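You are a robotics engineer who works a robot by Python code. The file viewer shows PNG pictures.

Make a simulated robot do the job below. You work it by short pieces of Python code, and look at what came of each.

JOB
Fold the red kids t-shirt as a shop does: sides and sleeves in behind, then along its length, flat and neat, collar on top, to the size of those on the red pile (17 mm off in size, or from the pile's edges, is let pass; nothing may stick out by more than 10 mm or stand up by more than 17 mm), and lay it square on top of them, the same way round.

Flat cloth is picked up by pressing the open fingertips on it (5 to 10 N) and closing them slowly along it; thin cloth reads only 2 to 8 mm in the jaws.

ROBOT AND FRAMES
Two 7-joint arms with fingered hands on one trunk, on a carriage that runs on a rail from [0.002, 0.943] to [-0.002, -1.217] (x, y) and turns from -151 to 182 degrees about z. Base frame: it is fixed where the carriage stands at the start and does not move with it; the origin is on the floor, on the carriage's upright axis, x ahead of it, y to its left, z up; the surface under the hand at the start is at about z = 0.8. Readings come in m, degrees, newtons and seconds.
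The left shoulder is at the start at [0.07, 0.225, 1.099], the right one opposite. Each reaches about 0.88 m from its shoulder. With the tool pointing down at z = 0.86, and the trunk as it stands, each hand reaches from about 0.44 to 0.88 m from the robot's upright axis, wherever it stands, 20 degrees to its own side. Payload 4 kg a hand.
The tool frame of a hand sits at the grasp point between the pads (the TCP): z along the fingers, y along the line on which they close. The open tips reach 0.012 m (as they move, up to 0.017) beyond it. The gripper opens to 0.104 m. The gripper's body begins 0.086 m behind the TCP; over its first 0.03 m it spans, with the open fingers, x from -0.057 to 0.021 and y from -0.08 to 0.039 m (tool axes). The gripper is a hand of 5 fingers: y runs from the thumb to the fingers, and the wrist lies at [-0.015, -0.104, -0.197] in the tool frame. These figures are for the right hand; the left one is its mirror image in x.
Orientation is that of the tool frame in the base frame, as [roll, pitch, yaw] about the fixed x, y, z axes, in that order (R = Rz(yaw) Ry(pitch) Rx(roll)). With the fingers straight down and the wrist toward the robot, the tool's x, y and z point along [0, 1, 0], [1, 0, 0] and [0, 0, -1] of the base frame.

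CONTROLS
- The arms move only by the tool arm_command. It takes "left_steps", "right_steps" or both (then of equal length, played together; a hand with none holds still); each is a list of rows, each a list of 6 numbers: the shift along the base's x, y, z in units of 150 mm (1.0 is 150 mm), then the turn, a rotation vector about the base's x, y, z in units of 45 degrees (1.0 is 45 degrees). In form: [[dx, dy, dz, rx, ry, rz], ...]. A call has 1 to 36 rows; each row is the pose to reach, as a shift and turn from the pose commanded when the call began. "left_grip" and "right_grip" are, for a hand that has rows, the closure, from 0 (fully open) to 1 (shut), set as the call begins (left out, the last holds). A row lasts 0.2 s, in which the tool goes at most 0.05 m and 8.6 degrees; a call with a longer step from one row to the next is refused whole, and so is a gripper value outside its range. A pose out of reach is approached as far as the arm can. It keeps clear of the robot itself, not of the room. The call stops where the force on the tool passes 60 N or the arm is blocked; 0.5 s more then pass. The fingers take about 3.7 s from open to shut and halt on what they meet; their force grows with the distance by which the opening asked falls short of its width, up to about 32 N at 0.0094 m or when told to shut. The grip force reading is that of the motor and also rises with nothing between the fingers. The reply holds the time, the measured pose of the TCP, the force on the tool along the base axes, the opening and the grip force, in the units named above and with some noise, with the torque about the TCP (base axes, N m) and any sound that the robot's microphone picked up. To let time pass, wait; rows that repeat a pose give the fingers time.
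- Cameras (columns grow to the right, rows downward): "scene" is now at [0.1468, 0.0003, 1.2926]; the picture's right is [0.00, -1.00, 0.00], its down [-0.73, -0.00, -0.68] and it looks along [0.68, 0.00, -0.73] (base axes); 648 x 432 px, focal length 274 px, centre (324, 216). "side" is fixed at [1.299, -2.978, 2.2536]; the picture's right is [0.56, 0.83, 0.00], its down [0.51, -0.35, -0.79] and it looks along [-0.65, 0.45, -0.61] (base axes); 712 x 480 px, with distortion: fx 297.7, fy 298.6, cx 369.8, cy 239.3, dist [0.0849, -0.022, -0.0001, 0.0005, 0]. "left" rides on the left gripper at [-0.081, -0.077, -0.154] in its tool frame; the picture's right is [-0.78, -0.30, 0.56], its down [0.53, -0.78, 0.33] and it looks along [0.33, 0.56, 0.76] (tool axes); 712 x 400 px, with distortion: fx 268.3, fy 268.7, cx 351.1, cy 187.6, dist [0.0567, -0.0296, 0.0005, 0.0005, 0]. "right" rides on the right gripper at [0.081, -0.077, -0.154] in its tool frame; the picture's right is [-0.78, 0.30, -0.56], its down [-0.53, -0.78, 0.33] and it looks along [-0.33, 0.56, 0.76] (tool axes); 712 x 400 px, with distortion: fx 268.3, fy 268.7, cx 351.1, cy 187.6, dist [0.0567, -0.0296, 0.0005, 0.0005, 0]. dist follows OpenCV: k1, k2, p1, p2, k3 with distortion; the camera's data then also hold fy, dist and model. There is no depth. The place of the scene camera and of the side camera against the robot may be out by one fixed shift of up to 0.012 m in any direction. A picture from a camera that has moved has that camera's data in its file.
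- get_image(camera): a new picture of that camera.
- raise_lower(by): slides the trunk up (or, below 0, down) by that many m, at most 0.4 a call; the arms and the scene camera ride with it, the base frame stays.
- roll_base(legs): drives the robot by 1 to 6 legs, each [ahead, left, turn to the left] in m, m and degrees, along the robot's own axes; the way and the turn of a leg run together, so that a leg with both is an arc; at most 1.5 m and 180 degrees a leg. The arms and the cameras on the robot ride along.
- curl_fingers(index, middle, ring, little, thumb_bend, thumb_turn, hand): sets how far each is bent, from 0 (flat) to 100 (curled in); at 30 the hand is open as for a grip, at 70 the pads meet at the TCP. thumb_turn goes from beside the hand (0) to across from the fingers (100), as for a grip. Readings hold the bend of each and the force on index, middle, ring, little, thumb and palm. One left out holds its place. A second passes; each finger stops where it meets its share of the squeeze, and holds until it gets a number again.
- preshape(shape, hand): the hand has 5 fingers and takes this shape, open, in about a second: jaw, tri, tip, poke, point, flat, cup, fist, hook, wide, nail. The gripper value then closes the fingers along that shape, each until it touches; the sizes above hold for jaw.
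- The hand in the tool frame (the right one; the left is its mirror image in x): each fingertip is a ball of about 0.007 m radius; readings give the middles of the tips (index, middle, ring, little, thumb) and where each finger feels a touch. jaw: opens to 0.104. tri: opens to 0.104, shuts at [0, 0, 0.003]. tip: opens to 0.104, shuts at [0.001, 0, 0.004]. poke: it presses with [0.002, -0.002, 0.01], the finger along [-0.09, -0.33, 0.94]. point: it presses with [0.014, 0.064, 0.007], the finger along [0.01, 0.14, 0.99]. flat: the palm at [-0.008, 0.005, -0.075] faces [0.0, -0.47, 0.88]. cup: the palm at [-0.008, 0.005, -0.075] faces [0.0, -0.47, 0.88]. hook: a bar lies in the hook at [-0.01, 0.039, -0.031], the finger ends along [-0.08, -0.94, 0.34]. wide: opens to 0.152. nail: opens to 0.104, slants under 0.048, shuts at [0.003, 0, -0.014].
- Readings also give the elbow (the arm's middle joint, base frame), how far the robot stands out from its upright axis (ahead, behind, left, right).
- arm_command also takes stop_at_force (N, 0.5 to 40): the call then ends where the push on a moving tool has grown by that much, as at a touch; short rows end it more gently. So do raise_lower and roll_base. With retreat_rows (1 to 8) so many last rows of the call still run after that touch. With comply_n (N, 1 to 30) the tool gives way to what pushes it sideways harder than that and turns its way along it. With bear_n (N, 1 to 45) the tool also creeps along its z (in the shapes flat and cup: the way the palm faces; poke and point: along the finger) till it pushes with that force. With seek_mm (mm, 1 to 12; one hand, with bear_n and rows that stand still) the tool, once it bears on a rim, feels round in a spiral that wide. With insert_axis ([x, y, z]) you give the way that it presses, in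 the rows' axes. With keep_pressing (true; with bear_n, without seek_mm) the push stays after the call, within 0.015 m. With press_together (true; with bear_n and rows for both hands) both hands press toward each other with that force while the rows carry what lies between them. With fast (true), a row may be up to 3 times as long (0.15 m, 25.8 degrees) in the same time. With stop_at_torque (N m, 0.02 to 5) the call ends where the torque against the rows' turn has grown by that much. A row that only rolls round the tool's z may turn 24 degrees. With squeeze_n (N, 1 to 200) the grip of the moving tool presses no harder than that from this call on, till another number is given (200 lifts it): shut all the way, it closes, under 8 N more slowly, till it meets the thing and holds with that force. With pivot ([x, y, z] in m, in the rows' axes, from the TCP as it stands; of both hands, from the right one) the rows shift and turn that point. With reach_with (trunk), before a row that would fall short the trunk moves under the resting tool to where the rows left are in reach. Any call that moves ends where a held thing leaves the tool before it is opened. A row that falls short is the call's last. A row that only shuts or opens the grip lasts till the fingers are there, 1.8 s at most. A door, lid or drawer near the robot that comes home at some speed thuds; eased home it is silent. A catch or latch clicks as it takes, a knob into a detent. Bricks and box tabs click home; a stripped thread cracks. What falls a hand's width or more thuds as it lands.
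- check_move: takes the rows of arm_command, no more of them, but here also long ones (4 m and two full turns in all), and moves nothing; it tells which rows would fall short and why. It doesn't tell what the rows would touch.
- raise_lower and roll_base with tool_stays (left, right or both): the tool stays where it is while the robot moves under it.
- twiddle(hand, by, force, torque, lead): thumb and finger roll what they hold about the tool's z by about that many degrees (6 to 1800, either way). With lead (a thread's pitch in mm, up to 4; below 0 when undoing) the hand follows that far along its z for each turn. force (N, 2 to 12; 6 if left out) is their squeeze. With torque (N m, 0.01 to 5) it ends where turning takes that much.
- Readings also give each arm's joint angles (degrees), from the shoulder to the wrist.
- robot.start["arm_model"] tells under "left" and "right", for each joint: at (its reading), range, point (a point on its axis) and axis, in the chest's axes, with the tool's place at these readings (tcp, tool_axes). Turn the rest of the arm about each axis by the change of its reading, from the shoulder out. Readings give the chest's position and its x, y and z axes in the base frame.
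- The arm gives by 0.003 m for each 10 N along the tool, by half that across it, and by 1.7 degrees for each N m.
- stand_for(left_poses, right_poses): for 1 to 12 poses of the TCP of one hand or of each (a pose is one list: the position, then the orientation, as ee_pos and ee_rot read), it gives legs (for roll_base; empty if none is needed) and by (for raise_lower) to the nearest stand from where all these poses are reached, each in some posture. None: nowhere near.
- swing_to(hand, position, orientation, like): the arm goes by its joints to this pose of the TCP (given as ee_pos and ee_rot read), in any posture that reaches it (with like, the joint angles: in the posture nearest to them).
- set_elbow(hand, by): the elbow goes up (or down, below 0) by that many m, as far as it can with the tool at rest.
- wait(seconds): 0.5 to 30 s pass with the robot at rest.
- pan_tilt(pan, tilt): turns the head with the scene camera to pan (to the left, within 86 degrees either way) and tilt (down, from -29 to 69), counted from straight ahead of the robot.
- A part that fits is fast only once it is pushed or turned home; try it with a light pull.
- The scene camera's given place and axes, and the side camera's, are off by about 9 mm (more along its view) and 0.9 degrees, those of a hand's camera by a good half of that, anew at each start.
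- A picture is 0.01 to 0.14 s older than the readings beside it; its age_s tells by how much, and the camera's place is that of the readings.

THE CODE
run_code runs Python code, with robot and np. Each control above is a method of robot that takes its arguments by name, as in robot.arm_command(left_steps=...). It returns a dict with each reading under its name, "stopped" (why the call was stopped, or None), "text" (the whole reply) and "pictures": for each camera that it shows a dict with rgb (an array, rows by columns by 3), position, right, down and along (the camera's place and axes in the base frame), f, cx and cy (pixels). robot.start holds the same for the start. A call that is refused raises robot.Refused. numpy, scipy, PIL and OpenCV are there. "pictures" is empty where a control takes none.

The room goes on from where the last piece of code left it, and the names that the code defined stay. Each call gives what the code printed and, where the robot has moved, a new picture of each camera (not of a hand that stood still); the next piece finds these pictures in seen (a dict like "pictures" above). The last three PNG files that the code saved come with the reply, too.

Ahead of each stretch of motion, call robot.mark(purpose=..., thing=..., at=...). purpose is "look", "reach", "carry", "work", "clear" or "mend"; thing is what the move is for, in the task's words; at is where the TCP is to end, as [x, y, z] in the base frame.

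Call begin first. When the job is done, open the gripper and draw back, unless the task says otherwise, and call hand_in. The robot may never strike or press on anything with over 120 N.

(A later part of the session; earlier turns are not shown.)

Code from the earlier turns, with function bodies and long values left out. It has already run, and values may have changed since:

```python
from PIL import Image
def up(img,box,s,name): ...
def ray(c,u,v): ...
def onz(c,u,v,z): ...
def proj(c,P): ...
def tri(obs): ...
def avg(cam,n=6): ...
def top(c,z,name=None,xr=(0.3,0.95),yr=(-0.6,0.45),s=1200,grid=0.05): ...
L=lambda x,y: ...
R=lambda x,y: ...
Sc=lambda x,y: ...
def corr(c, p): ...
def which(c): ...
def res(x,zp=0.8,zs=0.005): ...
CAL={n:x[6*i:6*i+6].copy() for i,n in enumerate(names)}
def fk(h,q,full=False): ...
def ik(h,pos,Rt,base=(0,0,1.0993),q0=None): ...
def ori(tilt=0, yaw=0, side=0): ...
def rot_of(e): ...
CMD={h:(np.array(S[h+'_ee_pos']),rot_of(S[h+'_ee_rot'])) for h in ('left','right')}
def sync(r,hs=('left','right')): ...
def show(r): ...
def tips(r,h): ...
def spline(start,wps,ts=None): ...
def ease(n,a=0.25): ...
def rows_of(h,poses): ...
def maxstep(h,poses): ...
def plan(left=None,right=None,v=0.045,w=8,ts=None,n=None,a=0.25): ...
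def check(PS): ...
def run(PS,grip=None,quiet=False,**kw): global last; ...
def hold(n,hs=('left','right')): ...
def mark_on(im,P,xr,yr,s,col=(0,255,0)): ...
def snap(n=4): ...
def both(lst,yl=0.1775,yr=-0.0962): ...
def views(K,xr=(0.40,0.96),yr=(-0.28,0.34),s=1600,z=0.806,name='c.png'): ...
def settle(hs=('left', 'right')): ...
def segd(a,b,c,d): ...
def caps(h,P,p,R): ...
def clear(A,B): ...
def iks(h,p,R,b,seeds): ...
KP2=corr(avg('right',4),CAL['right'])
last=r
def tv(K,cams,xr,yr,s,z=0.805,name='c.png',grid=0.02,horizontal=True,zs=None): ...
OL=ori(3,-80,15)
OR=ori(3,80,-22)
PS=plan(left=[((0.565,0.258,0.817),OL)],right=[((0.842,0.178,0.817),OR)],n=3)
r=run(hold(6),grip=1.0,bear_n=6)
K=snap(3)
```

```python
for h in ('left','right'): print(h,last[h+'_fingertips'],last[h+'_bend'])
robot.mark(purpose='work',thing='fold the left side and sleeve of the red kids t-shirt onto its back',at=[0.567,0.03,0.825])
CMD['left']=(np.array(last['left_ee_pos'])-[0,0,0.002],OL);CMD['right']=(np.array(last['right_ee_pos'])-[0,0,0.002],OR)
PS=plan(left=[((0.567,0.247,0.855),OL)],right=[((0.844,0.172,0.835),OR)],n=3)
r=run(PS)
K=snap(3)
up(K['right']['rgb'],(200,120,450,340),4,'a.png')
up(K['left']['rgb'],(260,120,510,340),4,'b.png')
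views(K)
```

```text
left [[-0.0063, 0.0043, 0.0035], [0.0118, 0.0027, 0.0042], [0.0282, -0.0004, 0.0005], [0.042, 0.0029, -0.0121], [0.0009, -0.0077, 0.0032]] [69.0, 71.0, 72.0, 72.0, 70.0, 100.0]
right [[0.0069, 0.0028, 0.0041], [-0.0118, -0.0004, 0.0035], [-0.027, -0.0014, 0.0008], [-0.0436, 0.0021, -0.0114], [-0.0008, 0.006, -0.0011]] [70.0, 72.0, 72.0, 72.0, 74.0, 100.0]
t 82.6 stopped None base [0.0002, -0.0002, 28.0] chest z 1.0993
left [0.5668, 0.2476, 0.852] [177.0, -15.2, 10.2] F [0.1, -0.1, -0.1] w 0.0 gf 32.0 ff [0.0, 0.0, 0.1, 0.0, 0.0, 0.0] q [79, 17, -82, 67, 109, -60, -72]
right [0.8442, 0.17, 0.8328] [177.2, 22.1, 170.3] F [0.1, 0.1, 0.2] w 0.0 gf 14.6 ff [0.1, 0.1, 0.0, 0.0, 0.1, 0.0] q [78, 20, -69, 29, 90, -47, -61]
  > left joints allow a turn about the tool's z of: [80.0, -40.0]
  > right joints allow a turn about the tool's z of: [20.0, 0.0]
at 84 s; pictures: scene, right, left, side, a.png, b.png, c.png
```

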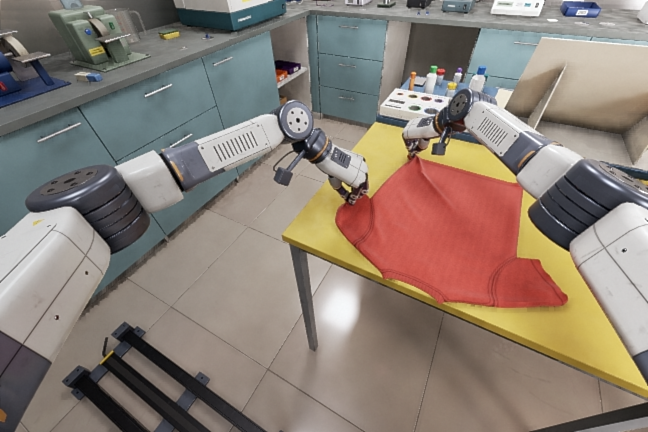

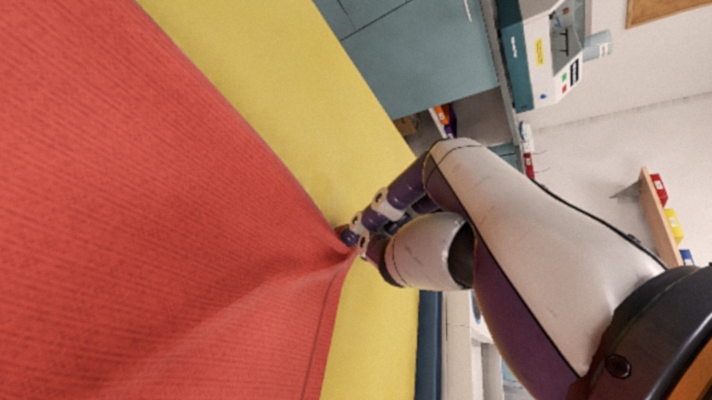

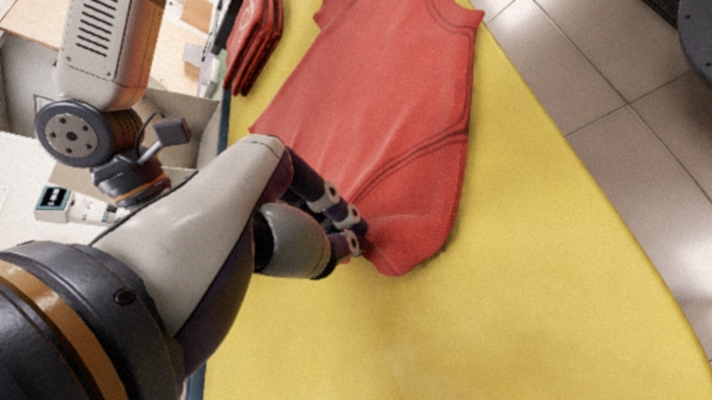

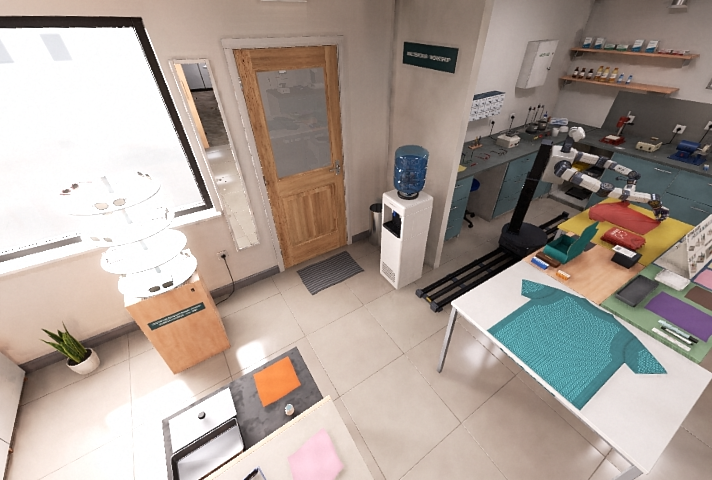

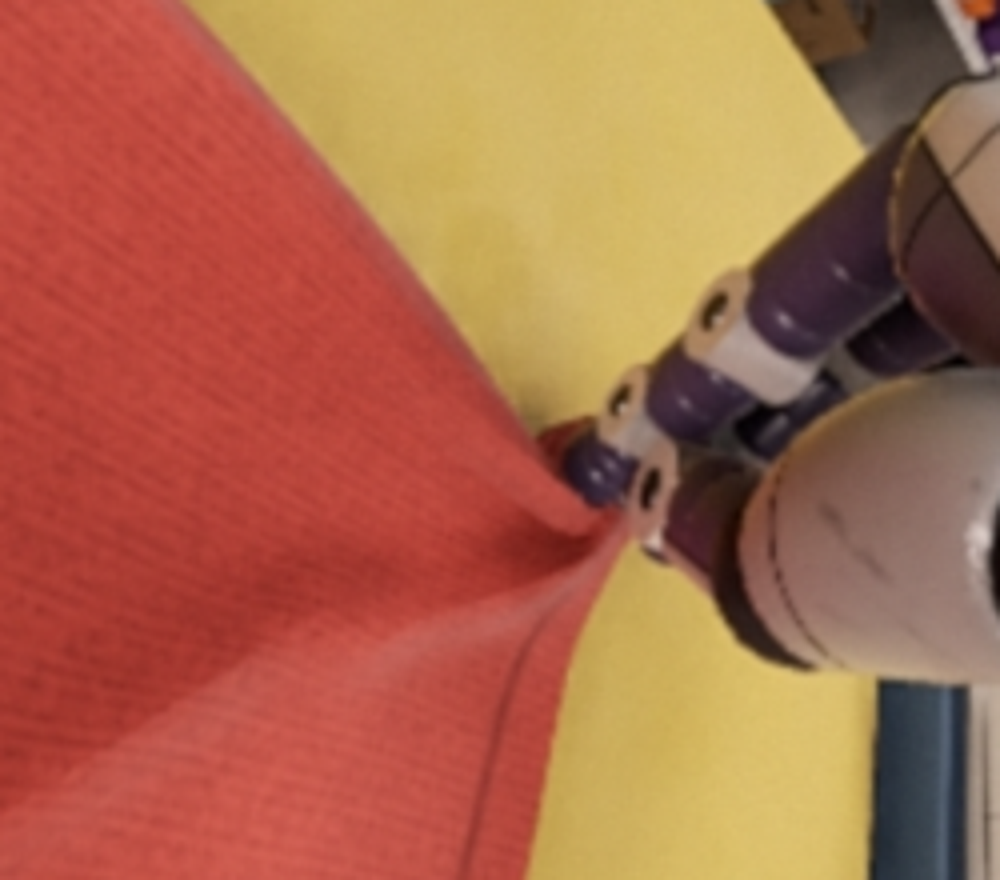

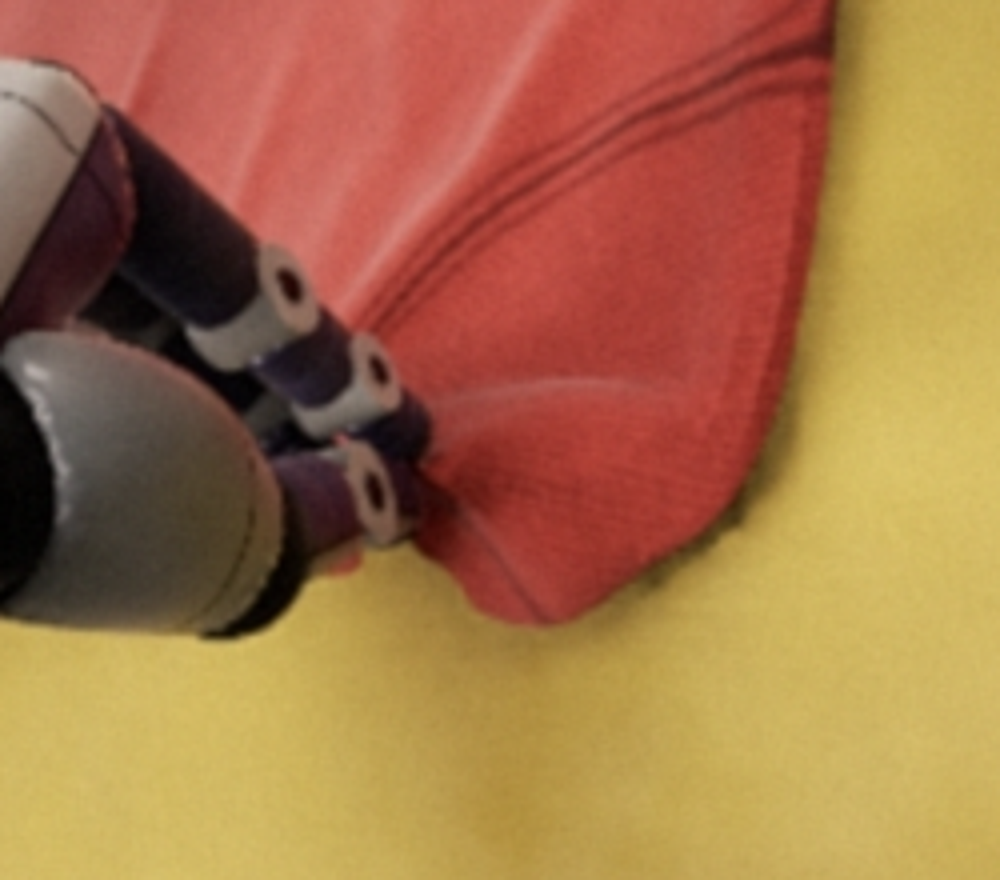

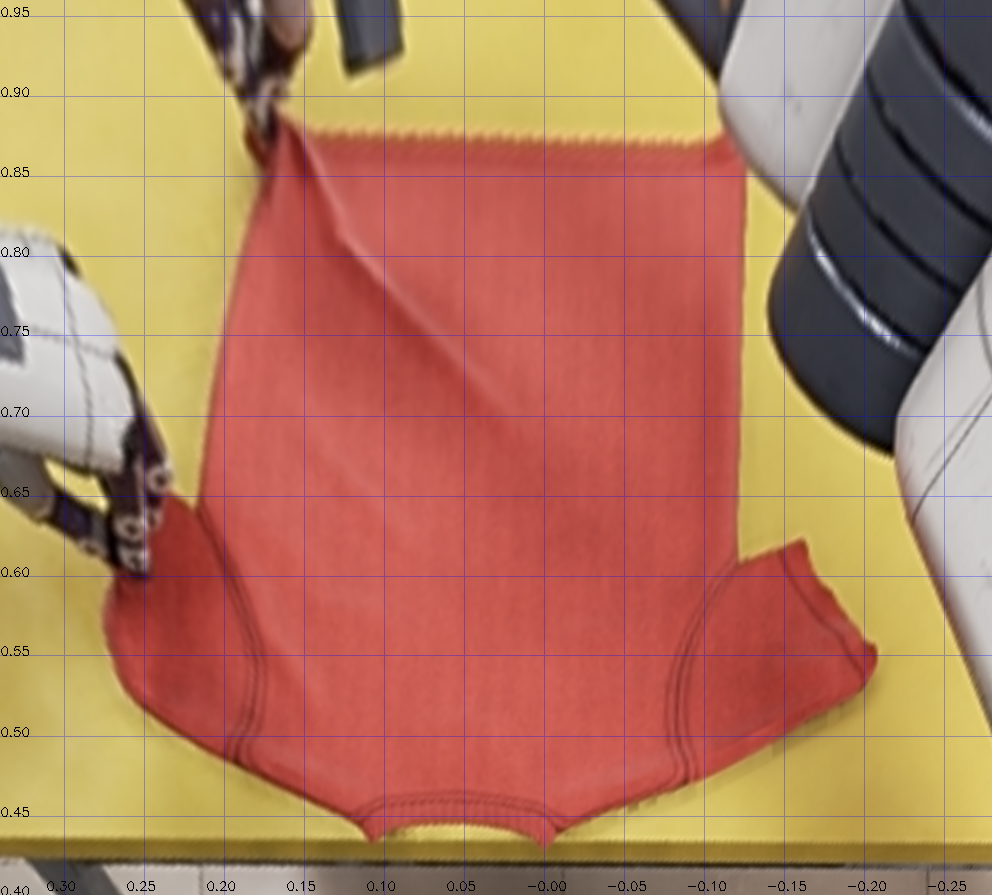

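```python
settle()
Lw=[((0.567,0.215,0.885),OL),((0.567,0.145,0.90),OL),((0.567,0.08,0.875),OL),((0.567,0.05,0.838),OL)]
Rw=[((0.846,0.156,0.853),OR),((0.847,0.130,0.862),OR),((0.847,0.104,0.852),OR),((0.847,0.092,0.834),OR)]
PS=plan(left=Lw,right=Rw,ts=[0,0.2,0.5,0.8,1],v=0.028)
check(PS)
r=run(PS)
K=snap(3)
up(K['right']['rgb'],(50,60,450,400),3,'a.png')
up(K['left']['rgb'],(260,60,660,400),3,'b.png')
views(K)
```

```text
12 rows: every row is in reach
left fingertips at the last pose, as now bent (base frame): [[0.562, 0.045, 0.832], [0.58, 0.049, 0.837], [0.594, 0.055, 0.845], [0.604, 0.055, 0.86], [0.568, 0.057, 0.835]]
right fingertips at the last pose, as now bent (base frame): [[0.844, 0.096, 0.828], [0.86, 0.09, 0.834], [0.872, 0.087, 0.842], [0.882, 0.088, 0.86], [0.85, 0.097, 0.835]]
t 86.6 stopped None base [0.0002, -0.0002, 28.0] chest z 1.0991
left [0.5675, 0.0504, 0.8378] [177.0, -15.2, 10.2] F [0.3, 0.1, -0.1] w 0.0 gf 32.2 ff [0.0, 0.0, 0.1, 0.0, 0.1, 0.0] q [82, -2, -91, 69, 100, -47, -49]
right [0.8472, 0.0925, 0.8337] [177.2, 22.1, 170.3] F [0.2, -0.1, 0.3] w 0.0 gf 14.2 ff [0.1, 0.1, 0.0, 0.1, 0.0, 0.0] q [74, 33, -67, 43, 90, -49, -60]
  > left joints allow a turn about the tool's z of: [40.0, -20.0]
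  > right joints allow a turn about the tool's z of: [20.0, -20.0]
at 89 s; pictures: scene, right, left, side, a.png, b.png, c.png
```

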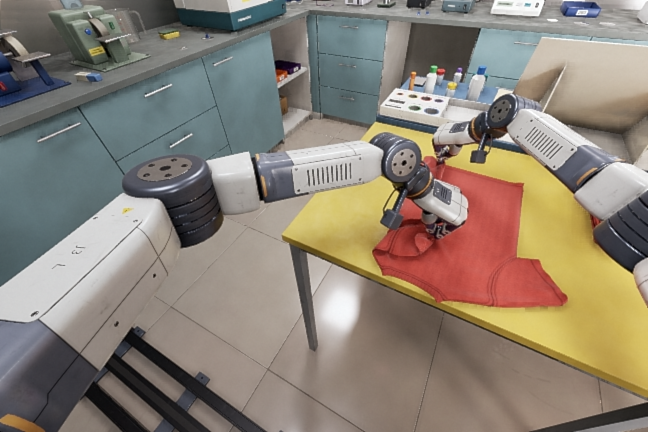

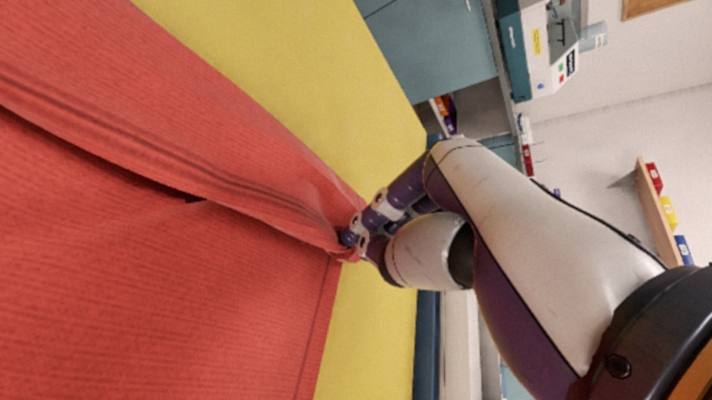

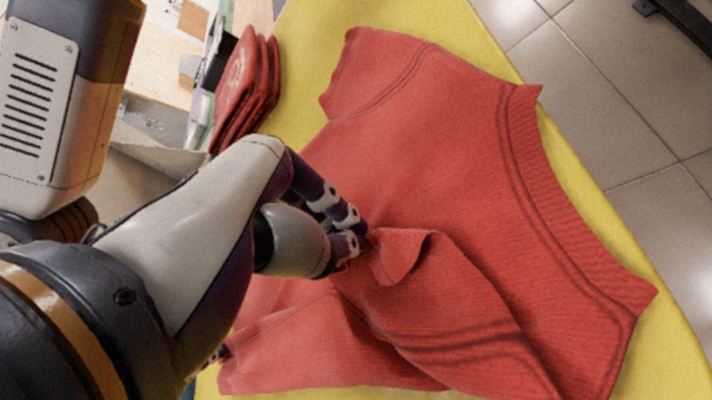

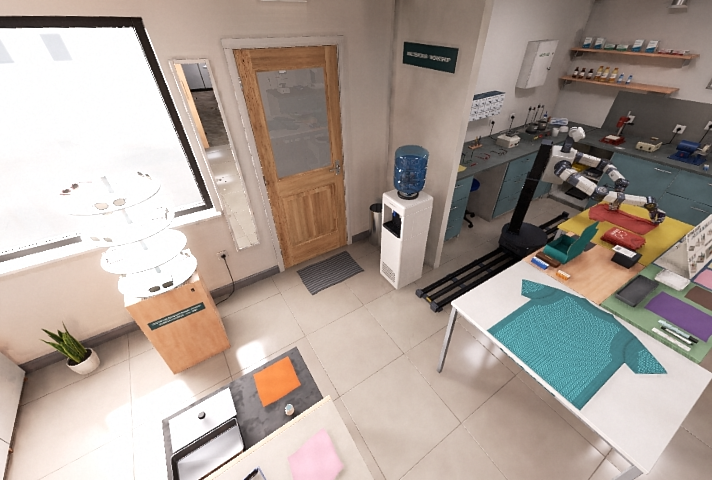

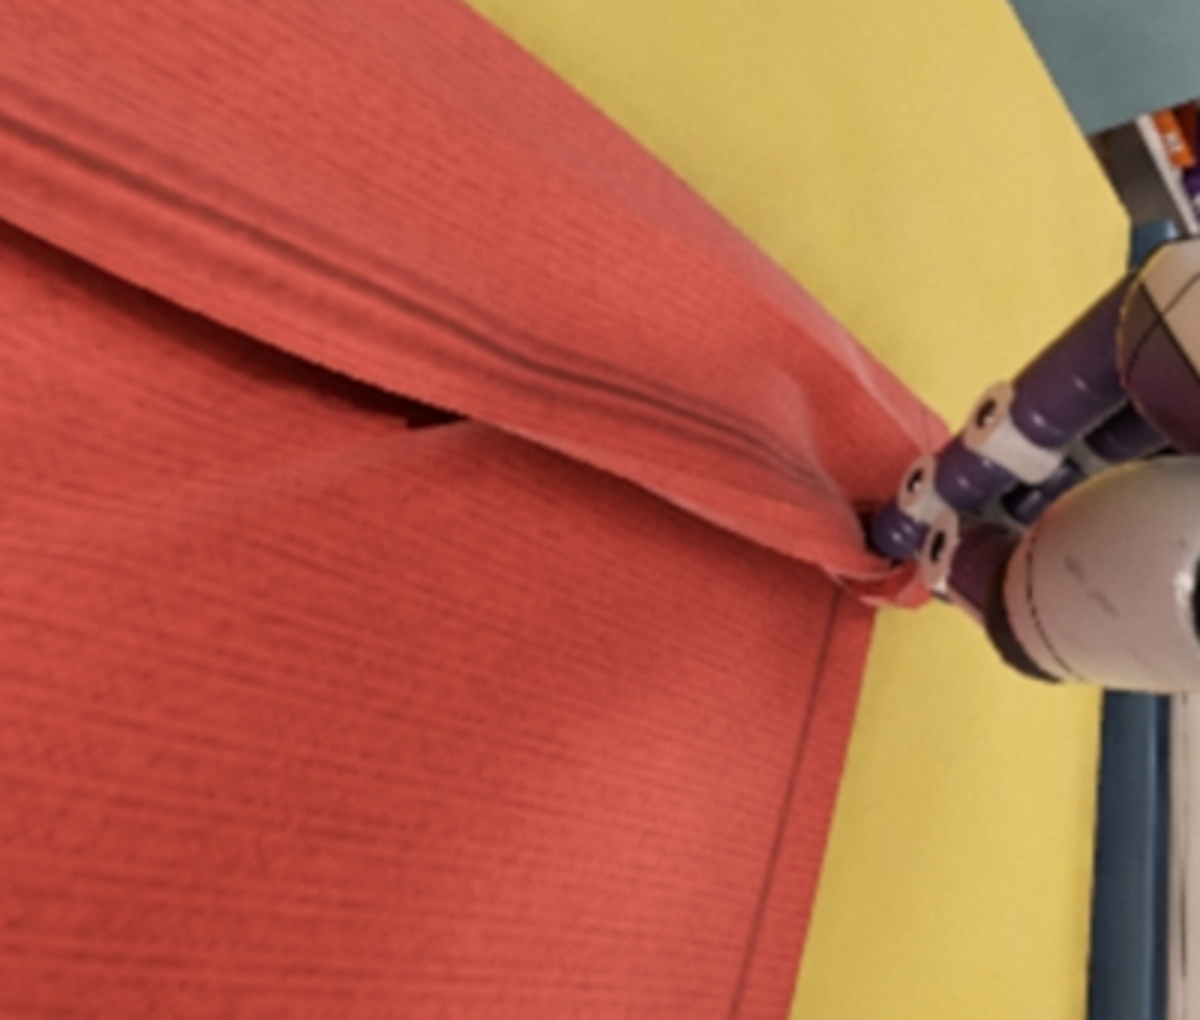

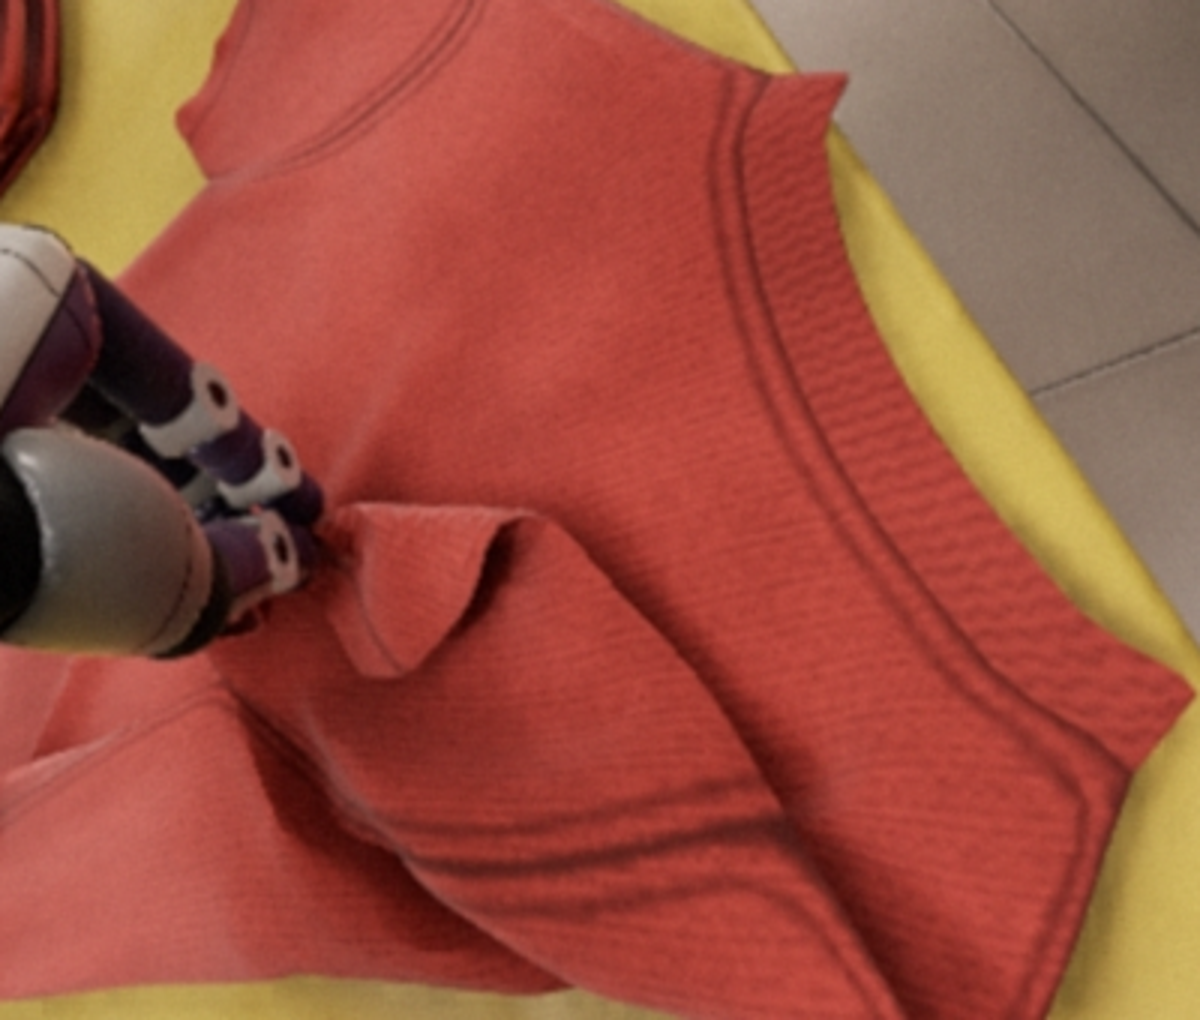

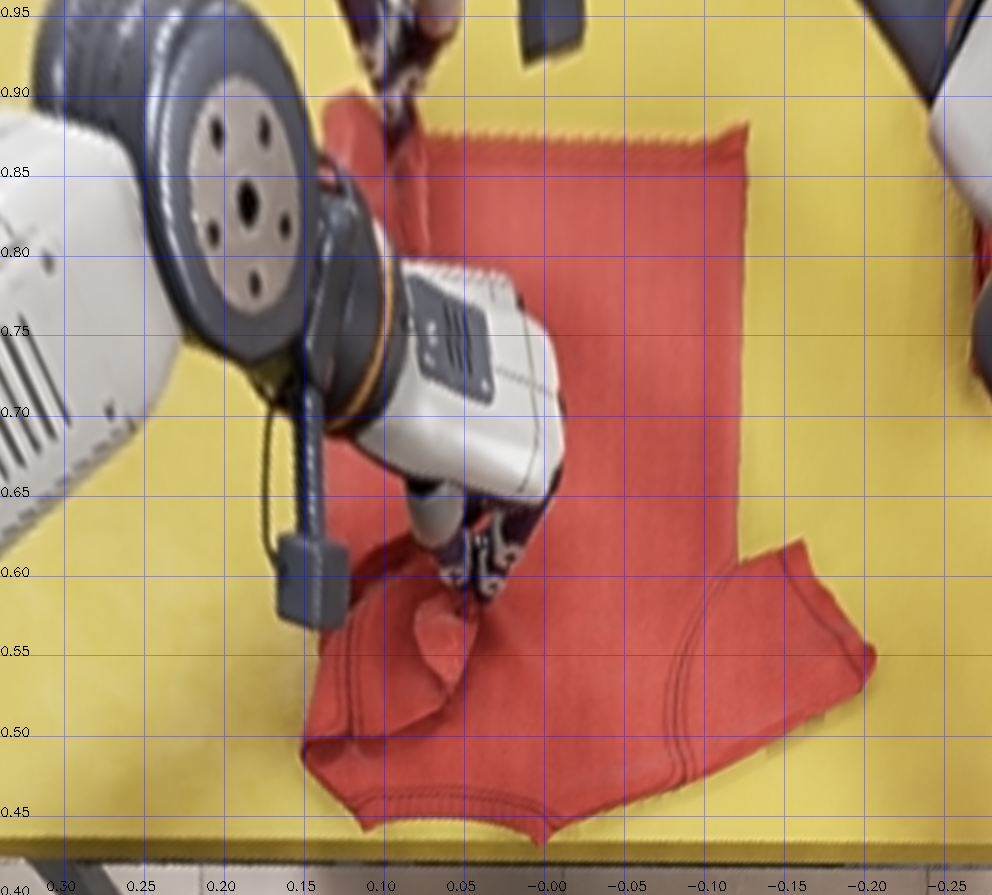

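```python
tv(K,['left','right'],(0.42,0.92),(-0.14,0.2),2000,z=0.812,name='c.png')
```

```text
at 89 s; pictures: c.png
```

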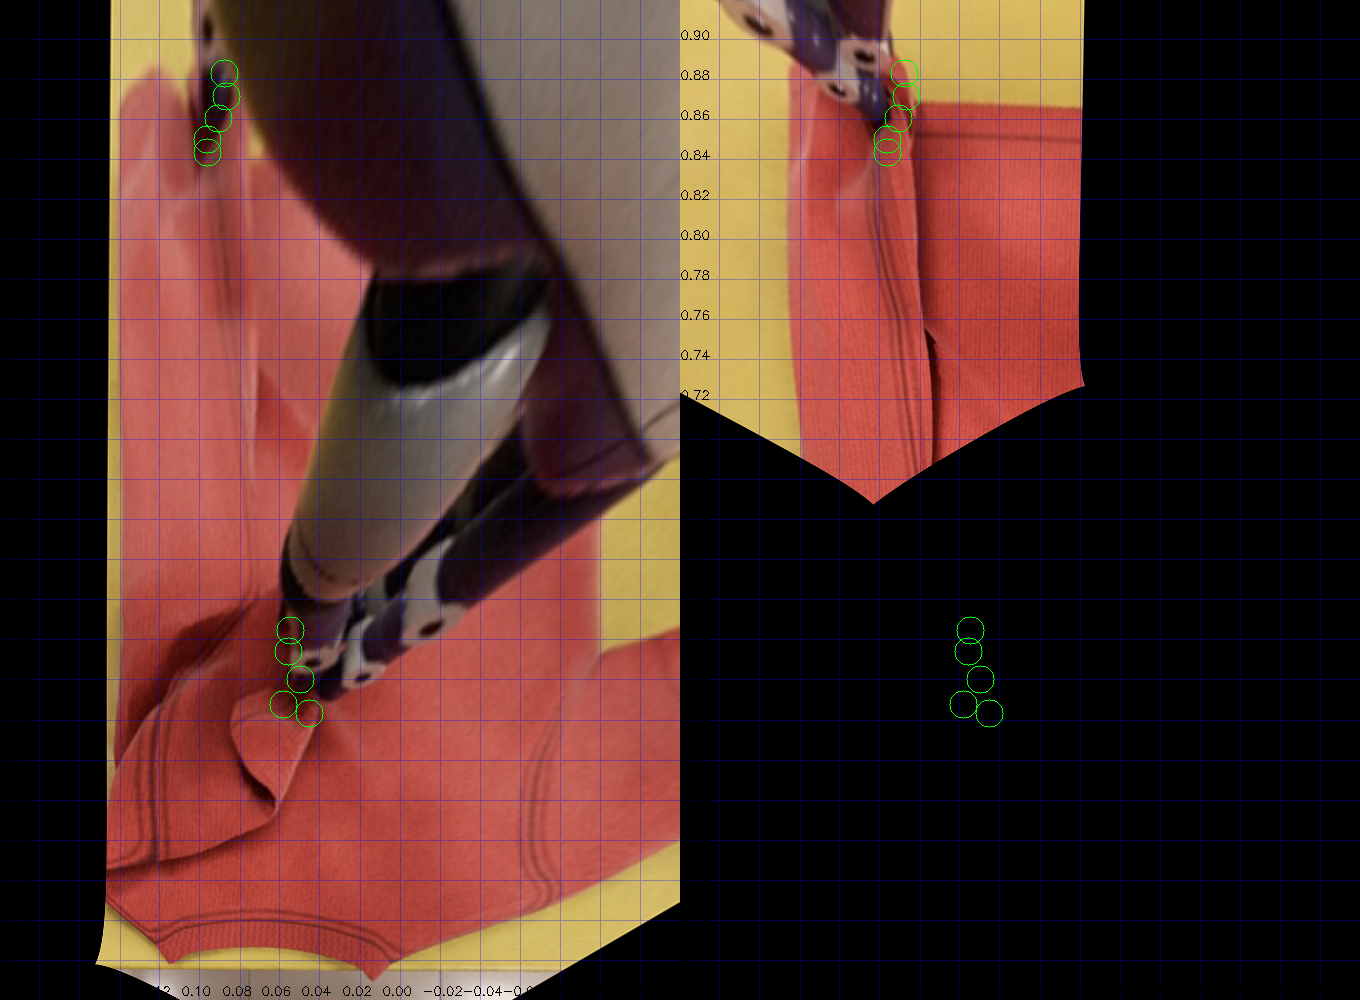

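```python
PS=plan(left=[((0.553,0.024,0.83),OL)],right=[((0.849,0.077,0.827),OR)],n=4)
r=run(PS)
K=snap(3)
up(K['right']['rgb'],(50,60,450,400),3,'a.png')
up(K['left']['rgb'],(260,60,660,400),3,'b.png')
tv(K,['left','scene'],(0.42,0.92),(-0.14,0.2),2000,z=0.81,name='c.png')
```

```text
t 90.3 stopped None base [0.0002, -0.0002, 28.0] chest z 1.0991
left [0.553, 0.0238, 0.8298] [177.0, -15.3, 10.2] F [0.4, 0.3, 0.0] w 0.0 gf 32.2 ff [0.1, 0.0, 0.0, 0.0, 0.0, 0.1] q [81, -3, -92, 72, 96, -45, -44]
right [0.8491, 0.0772, 0.8261] [177.2, 22.0, 170.3] F [0.0, -0.1, 0.2] w 0.0 gf 14.3 ff [0.0, 0.1, 0.0, 0.1, 0.0, 0.1] q [73, 35, -66, 44, 90, -48, -62]
  > left joints allow a turn about the tool's z of: [40.0, -20.0]
  > right joints allow a turn about the tool's z of: [20.0, -20.0]
at 90 s; pictures: scene, right, left, side, a.png, b.png, c.png
```

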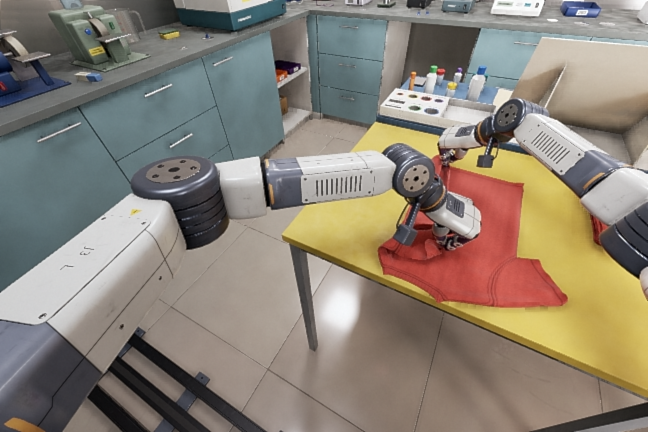

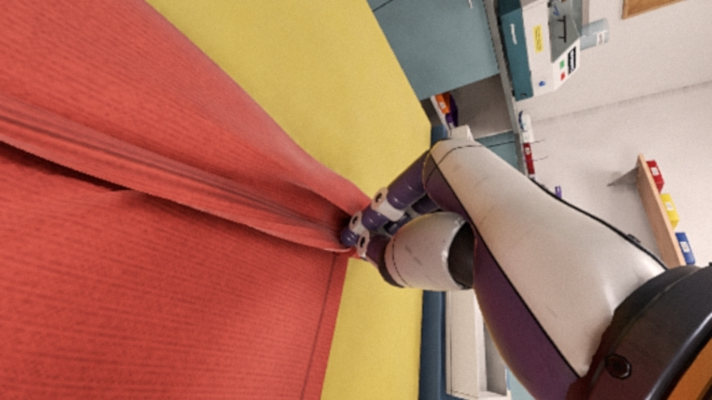

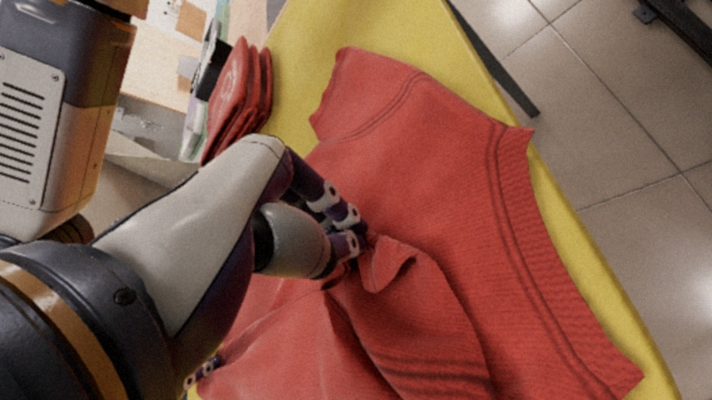

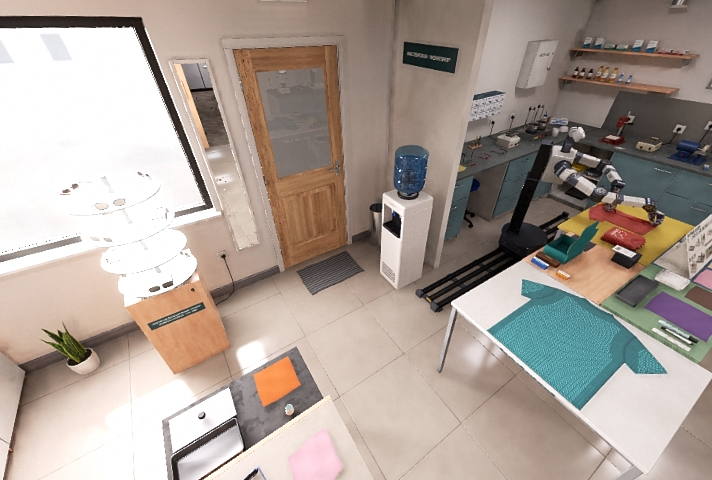

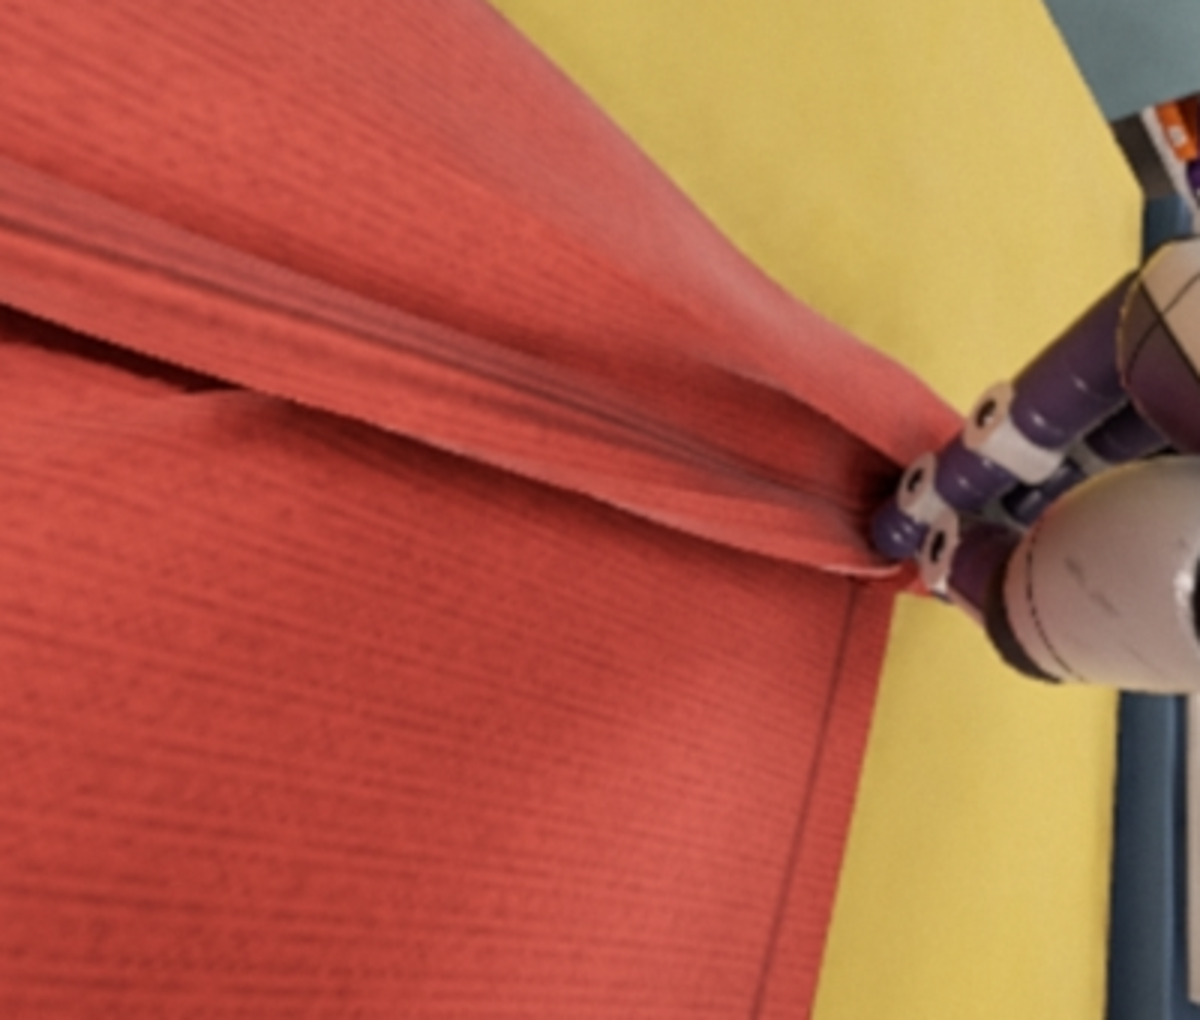

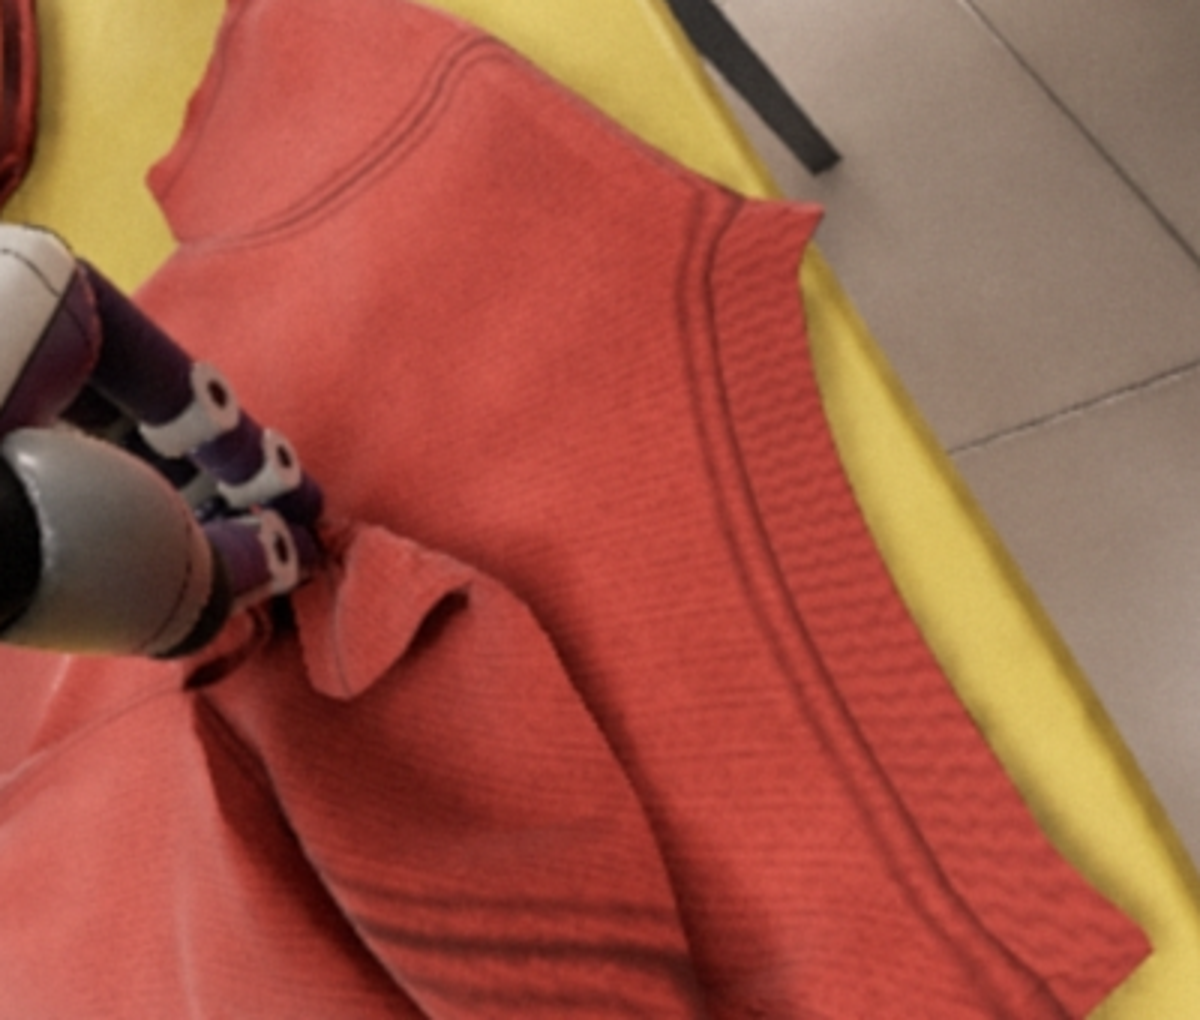

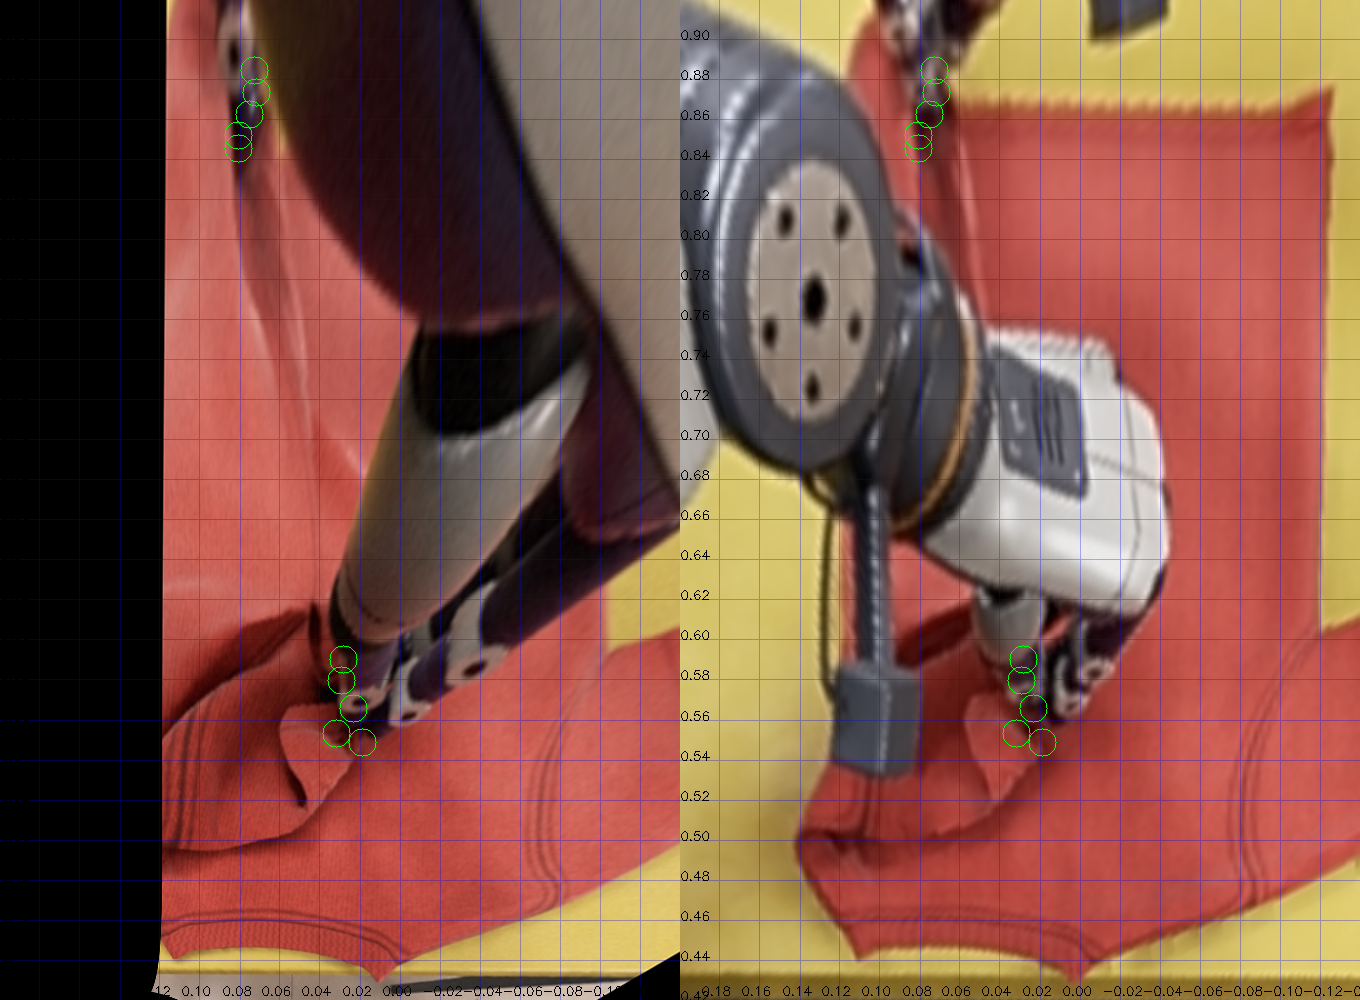

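```python
PS=plan(left=[((0.550,0.042,0.826),OL)],right=[((0.849,0.092,0.824),OR)],n=4)
r=run(PS)
K=snap(3)
up(K['right']['rgb'],(50,60,450,400),3,'a.png')
up(K['left']['rgb'],(260,60,660,400),3,'b.png')
tv(K,['left','scene'],(0.42,0.92),(-0.14,0.2),2000,z=0.81,name='c.png')
```

```text
t 91.7 stopped None base [0.0002, -0.0002, 28.0] chest z 1.0991
left [0.5504, 0.0419, 0.8259] [177.0, -15.2, 10.2] F [0.3, -0.1, 0.0] w 0.0 gf 32.4 ff [0.0, 0.0, 0.1, 0.0, 0.0, 0.0] q [80, -1, -92, 74, 96, -45, -45]
right [0.8491, 0.0921, 0.8238] [177.2, 22.1, 170.2] F [-0.2, -0.5, 0.3] w 0.0 gf 14.1 ff [0.0, 0.0, 0.1, 0.1, 0.0, 0.0] q [73, 32, -66, 42, 90, -48, -62]
  > left joints allow a turn about the tool's z of: [50.0, -20.0]
  > right joints allow a turn about the tool's z of: [20.0, -10.0]
at 92 s; pictures: scene, right, left, side, a.png, b.png, c.png
```

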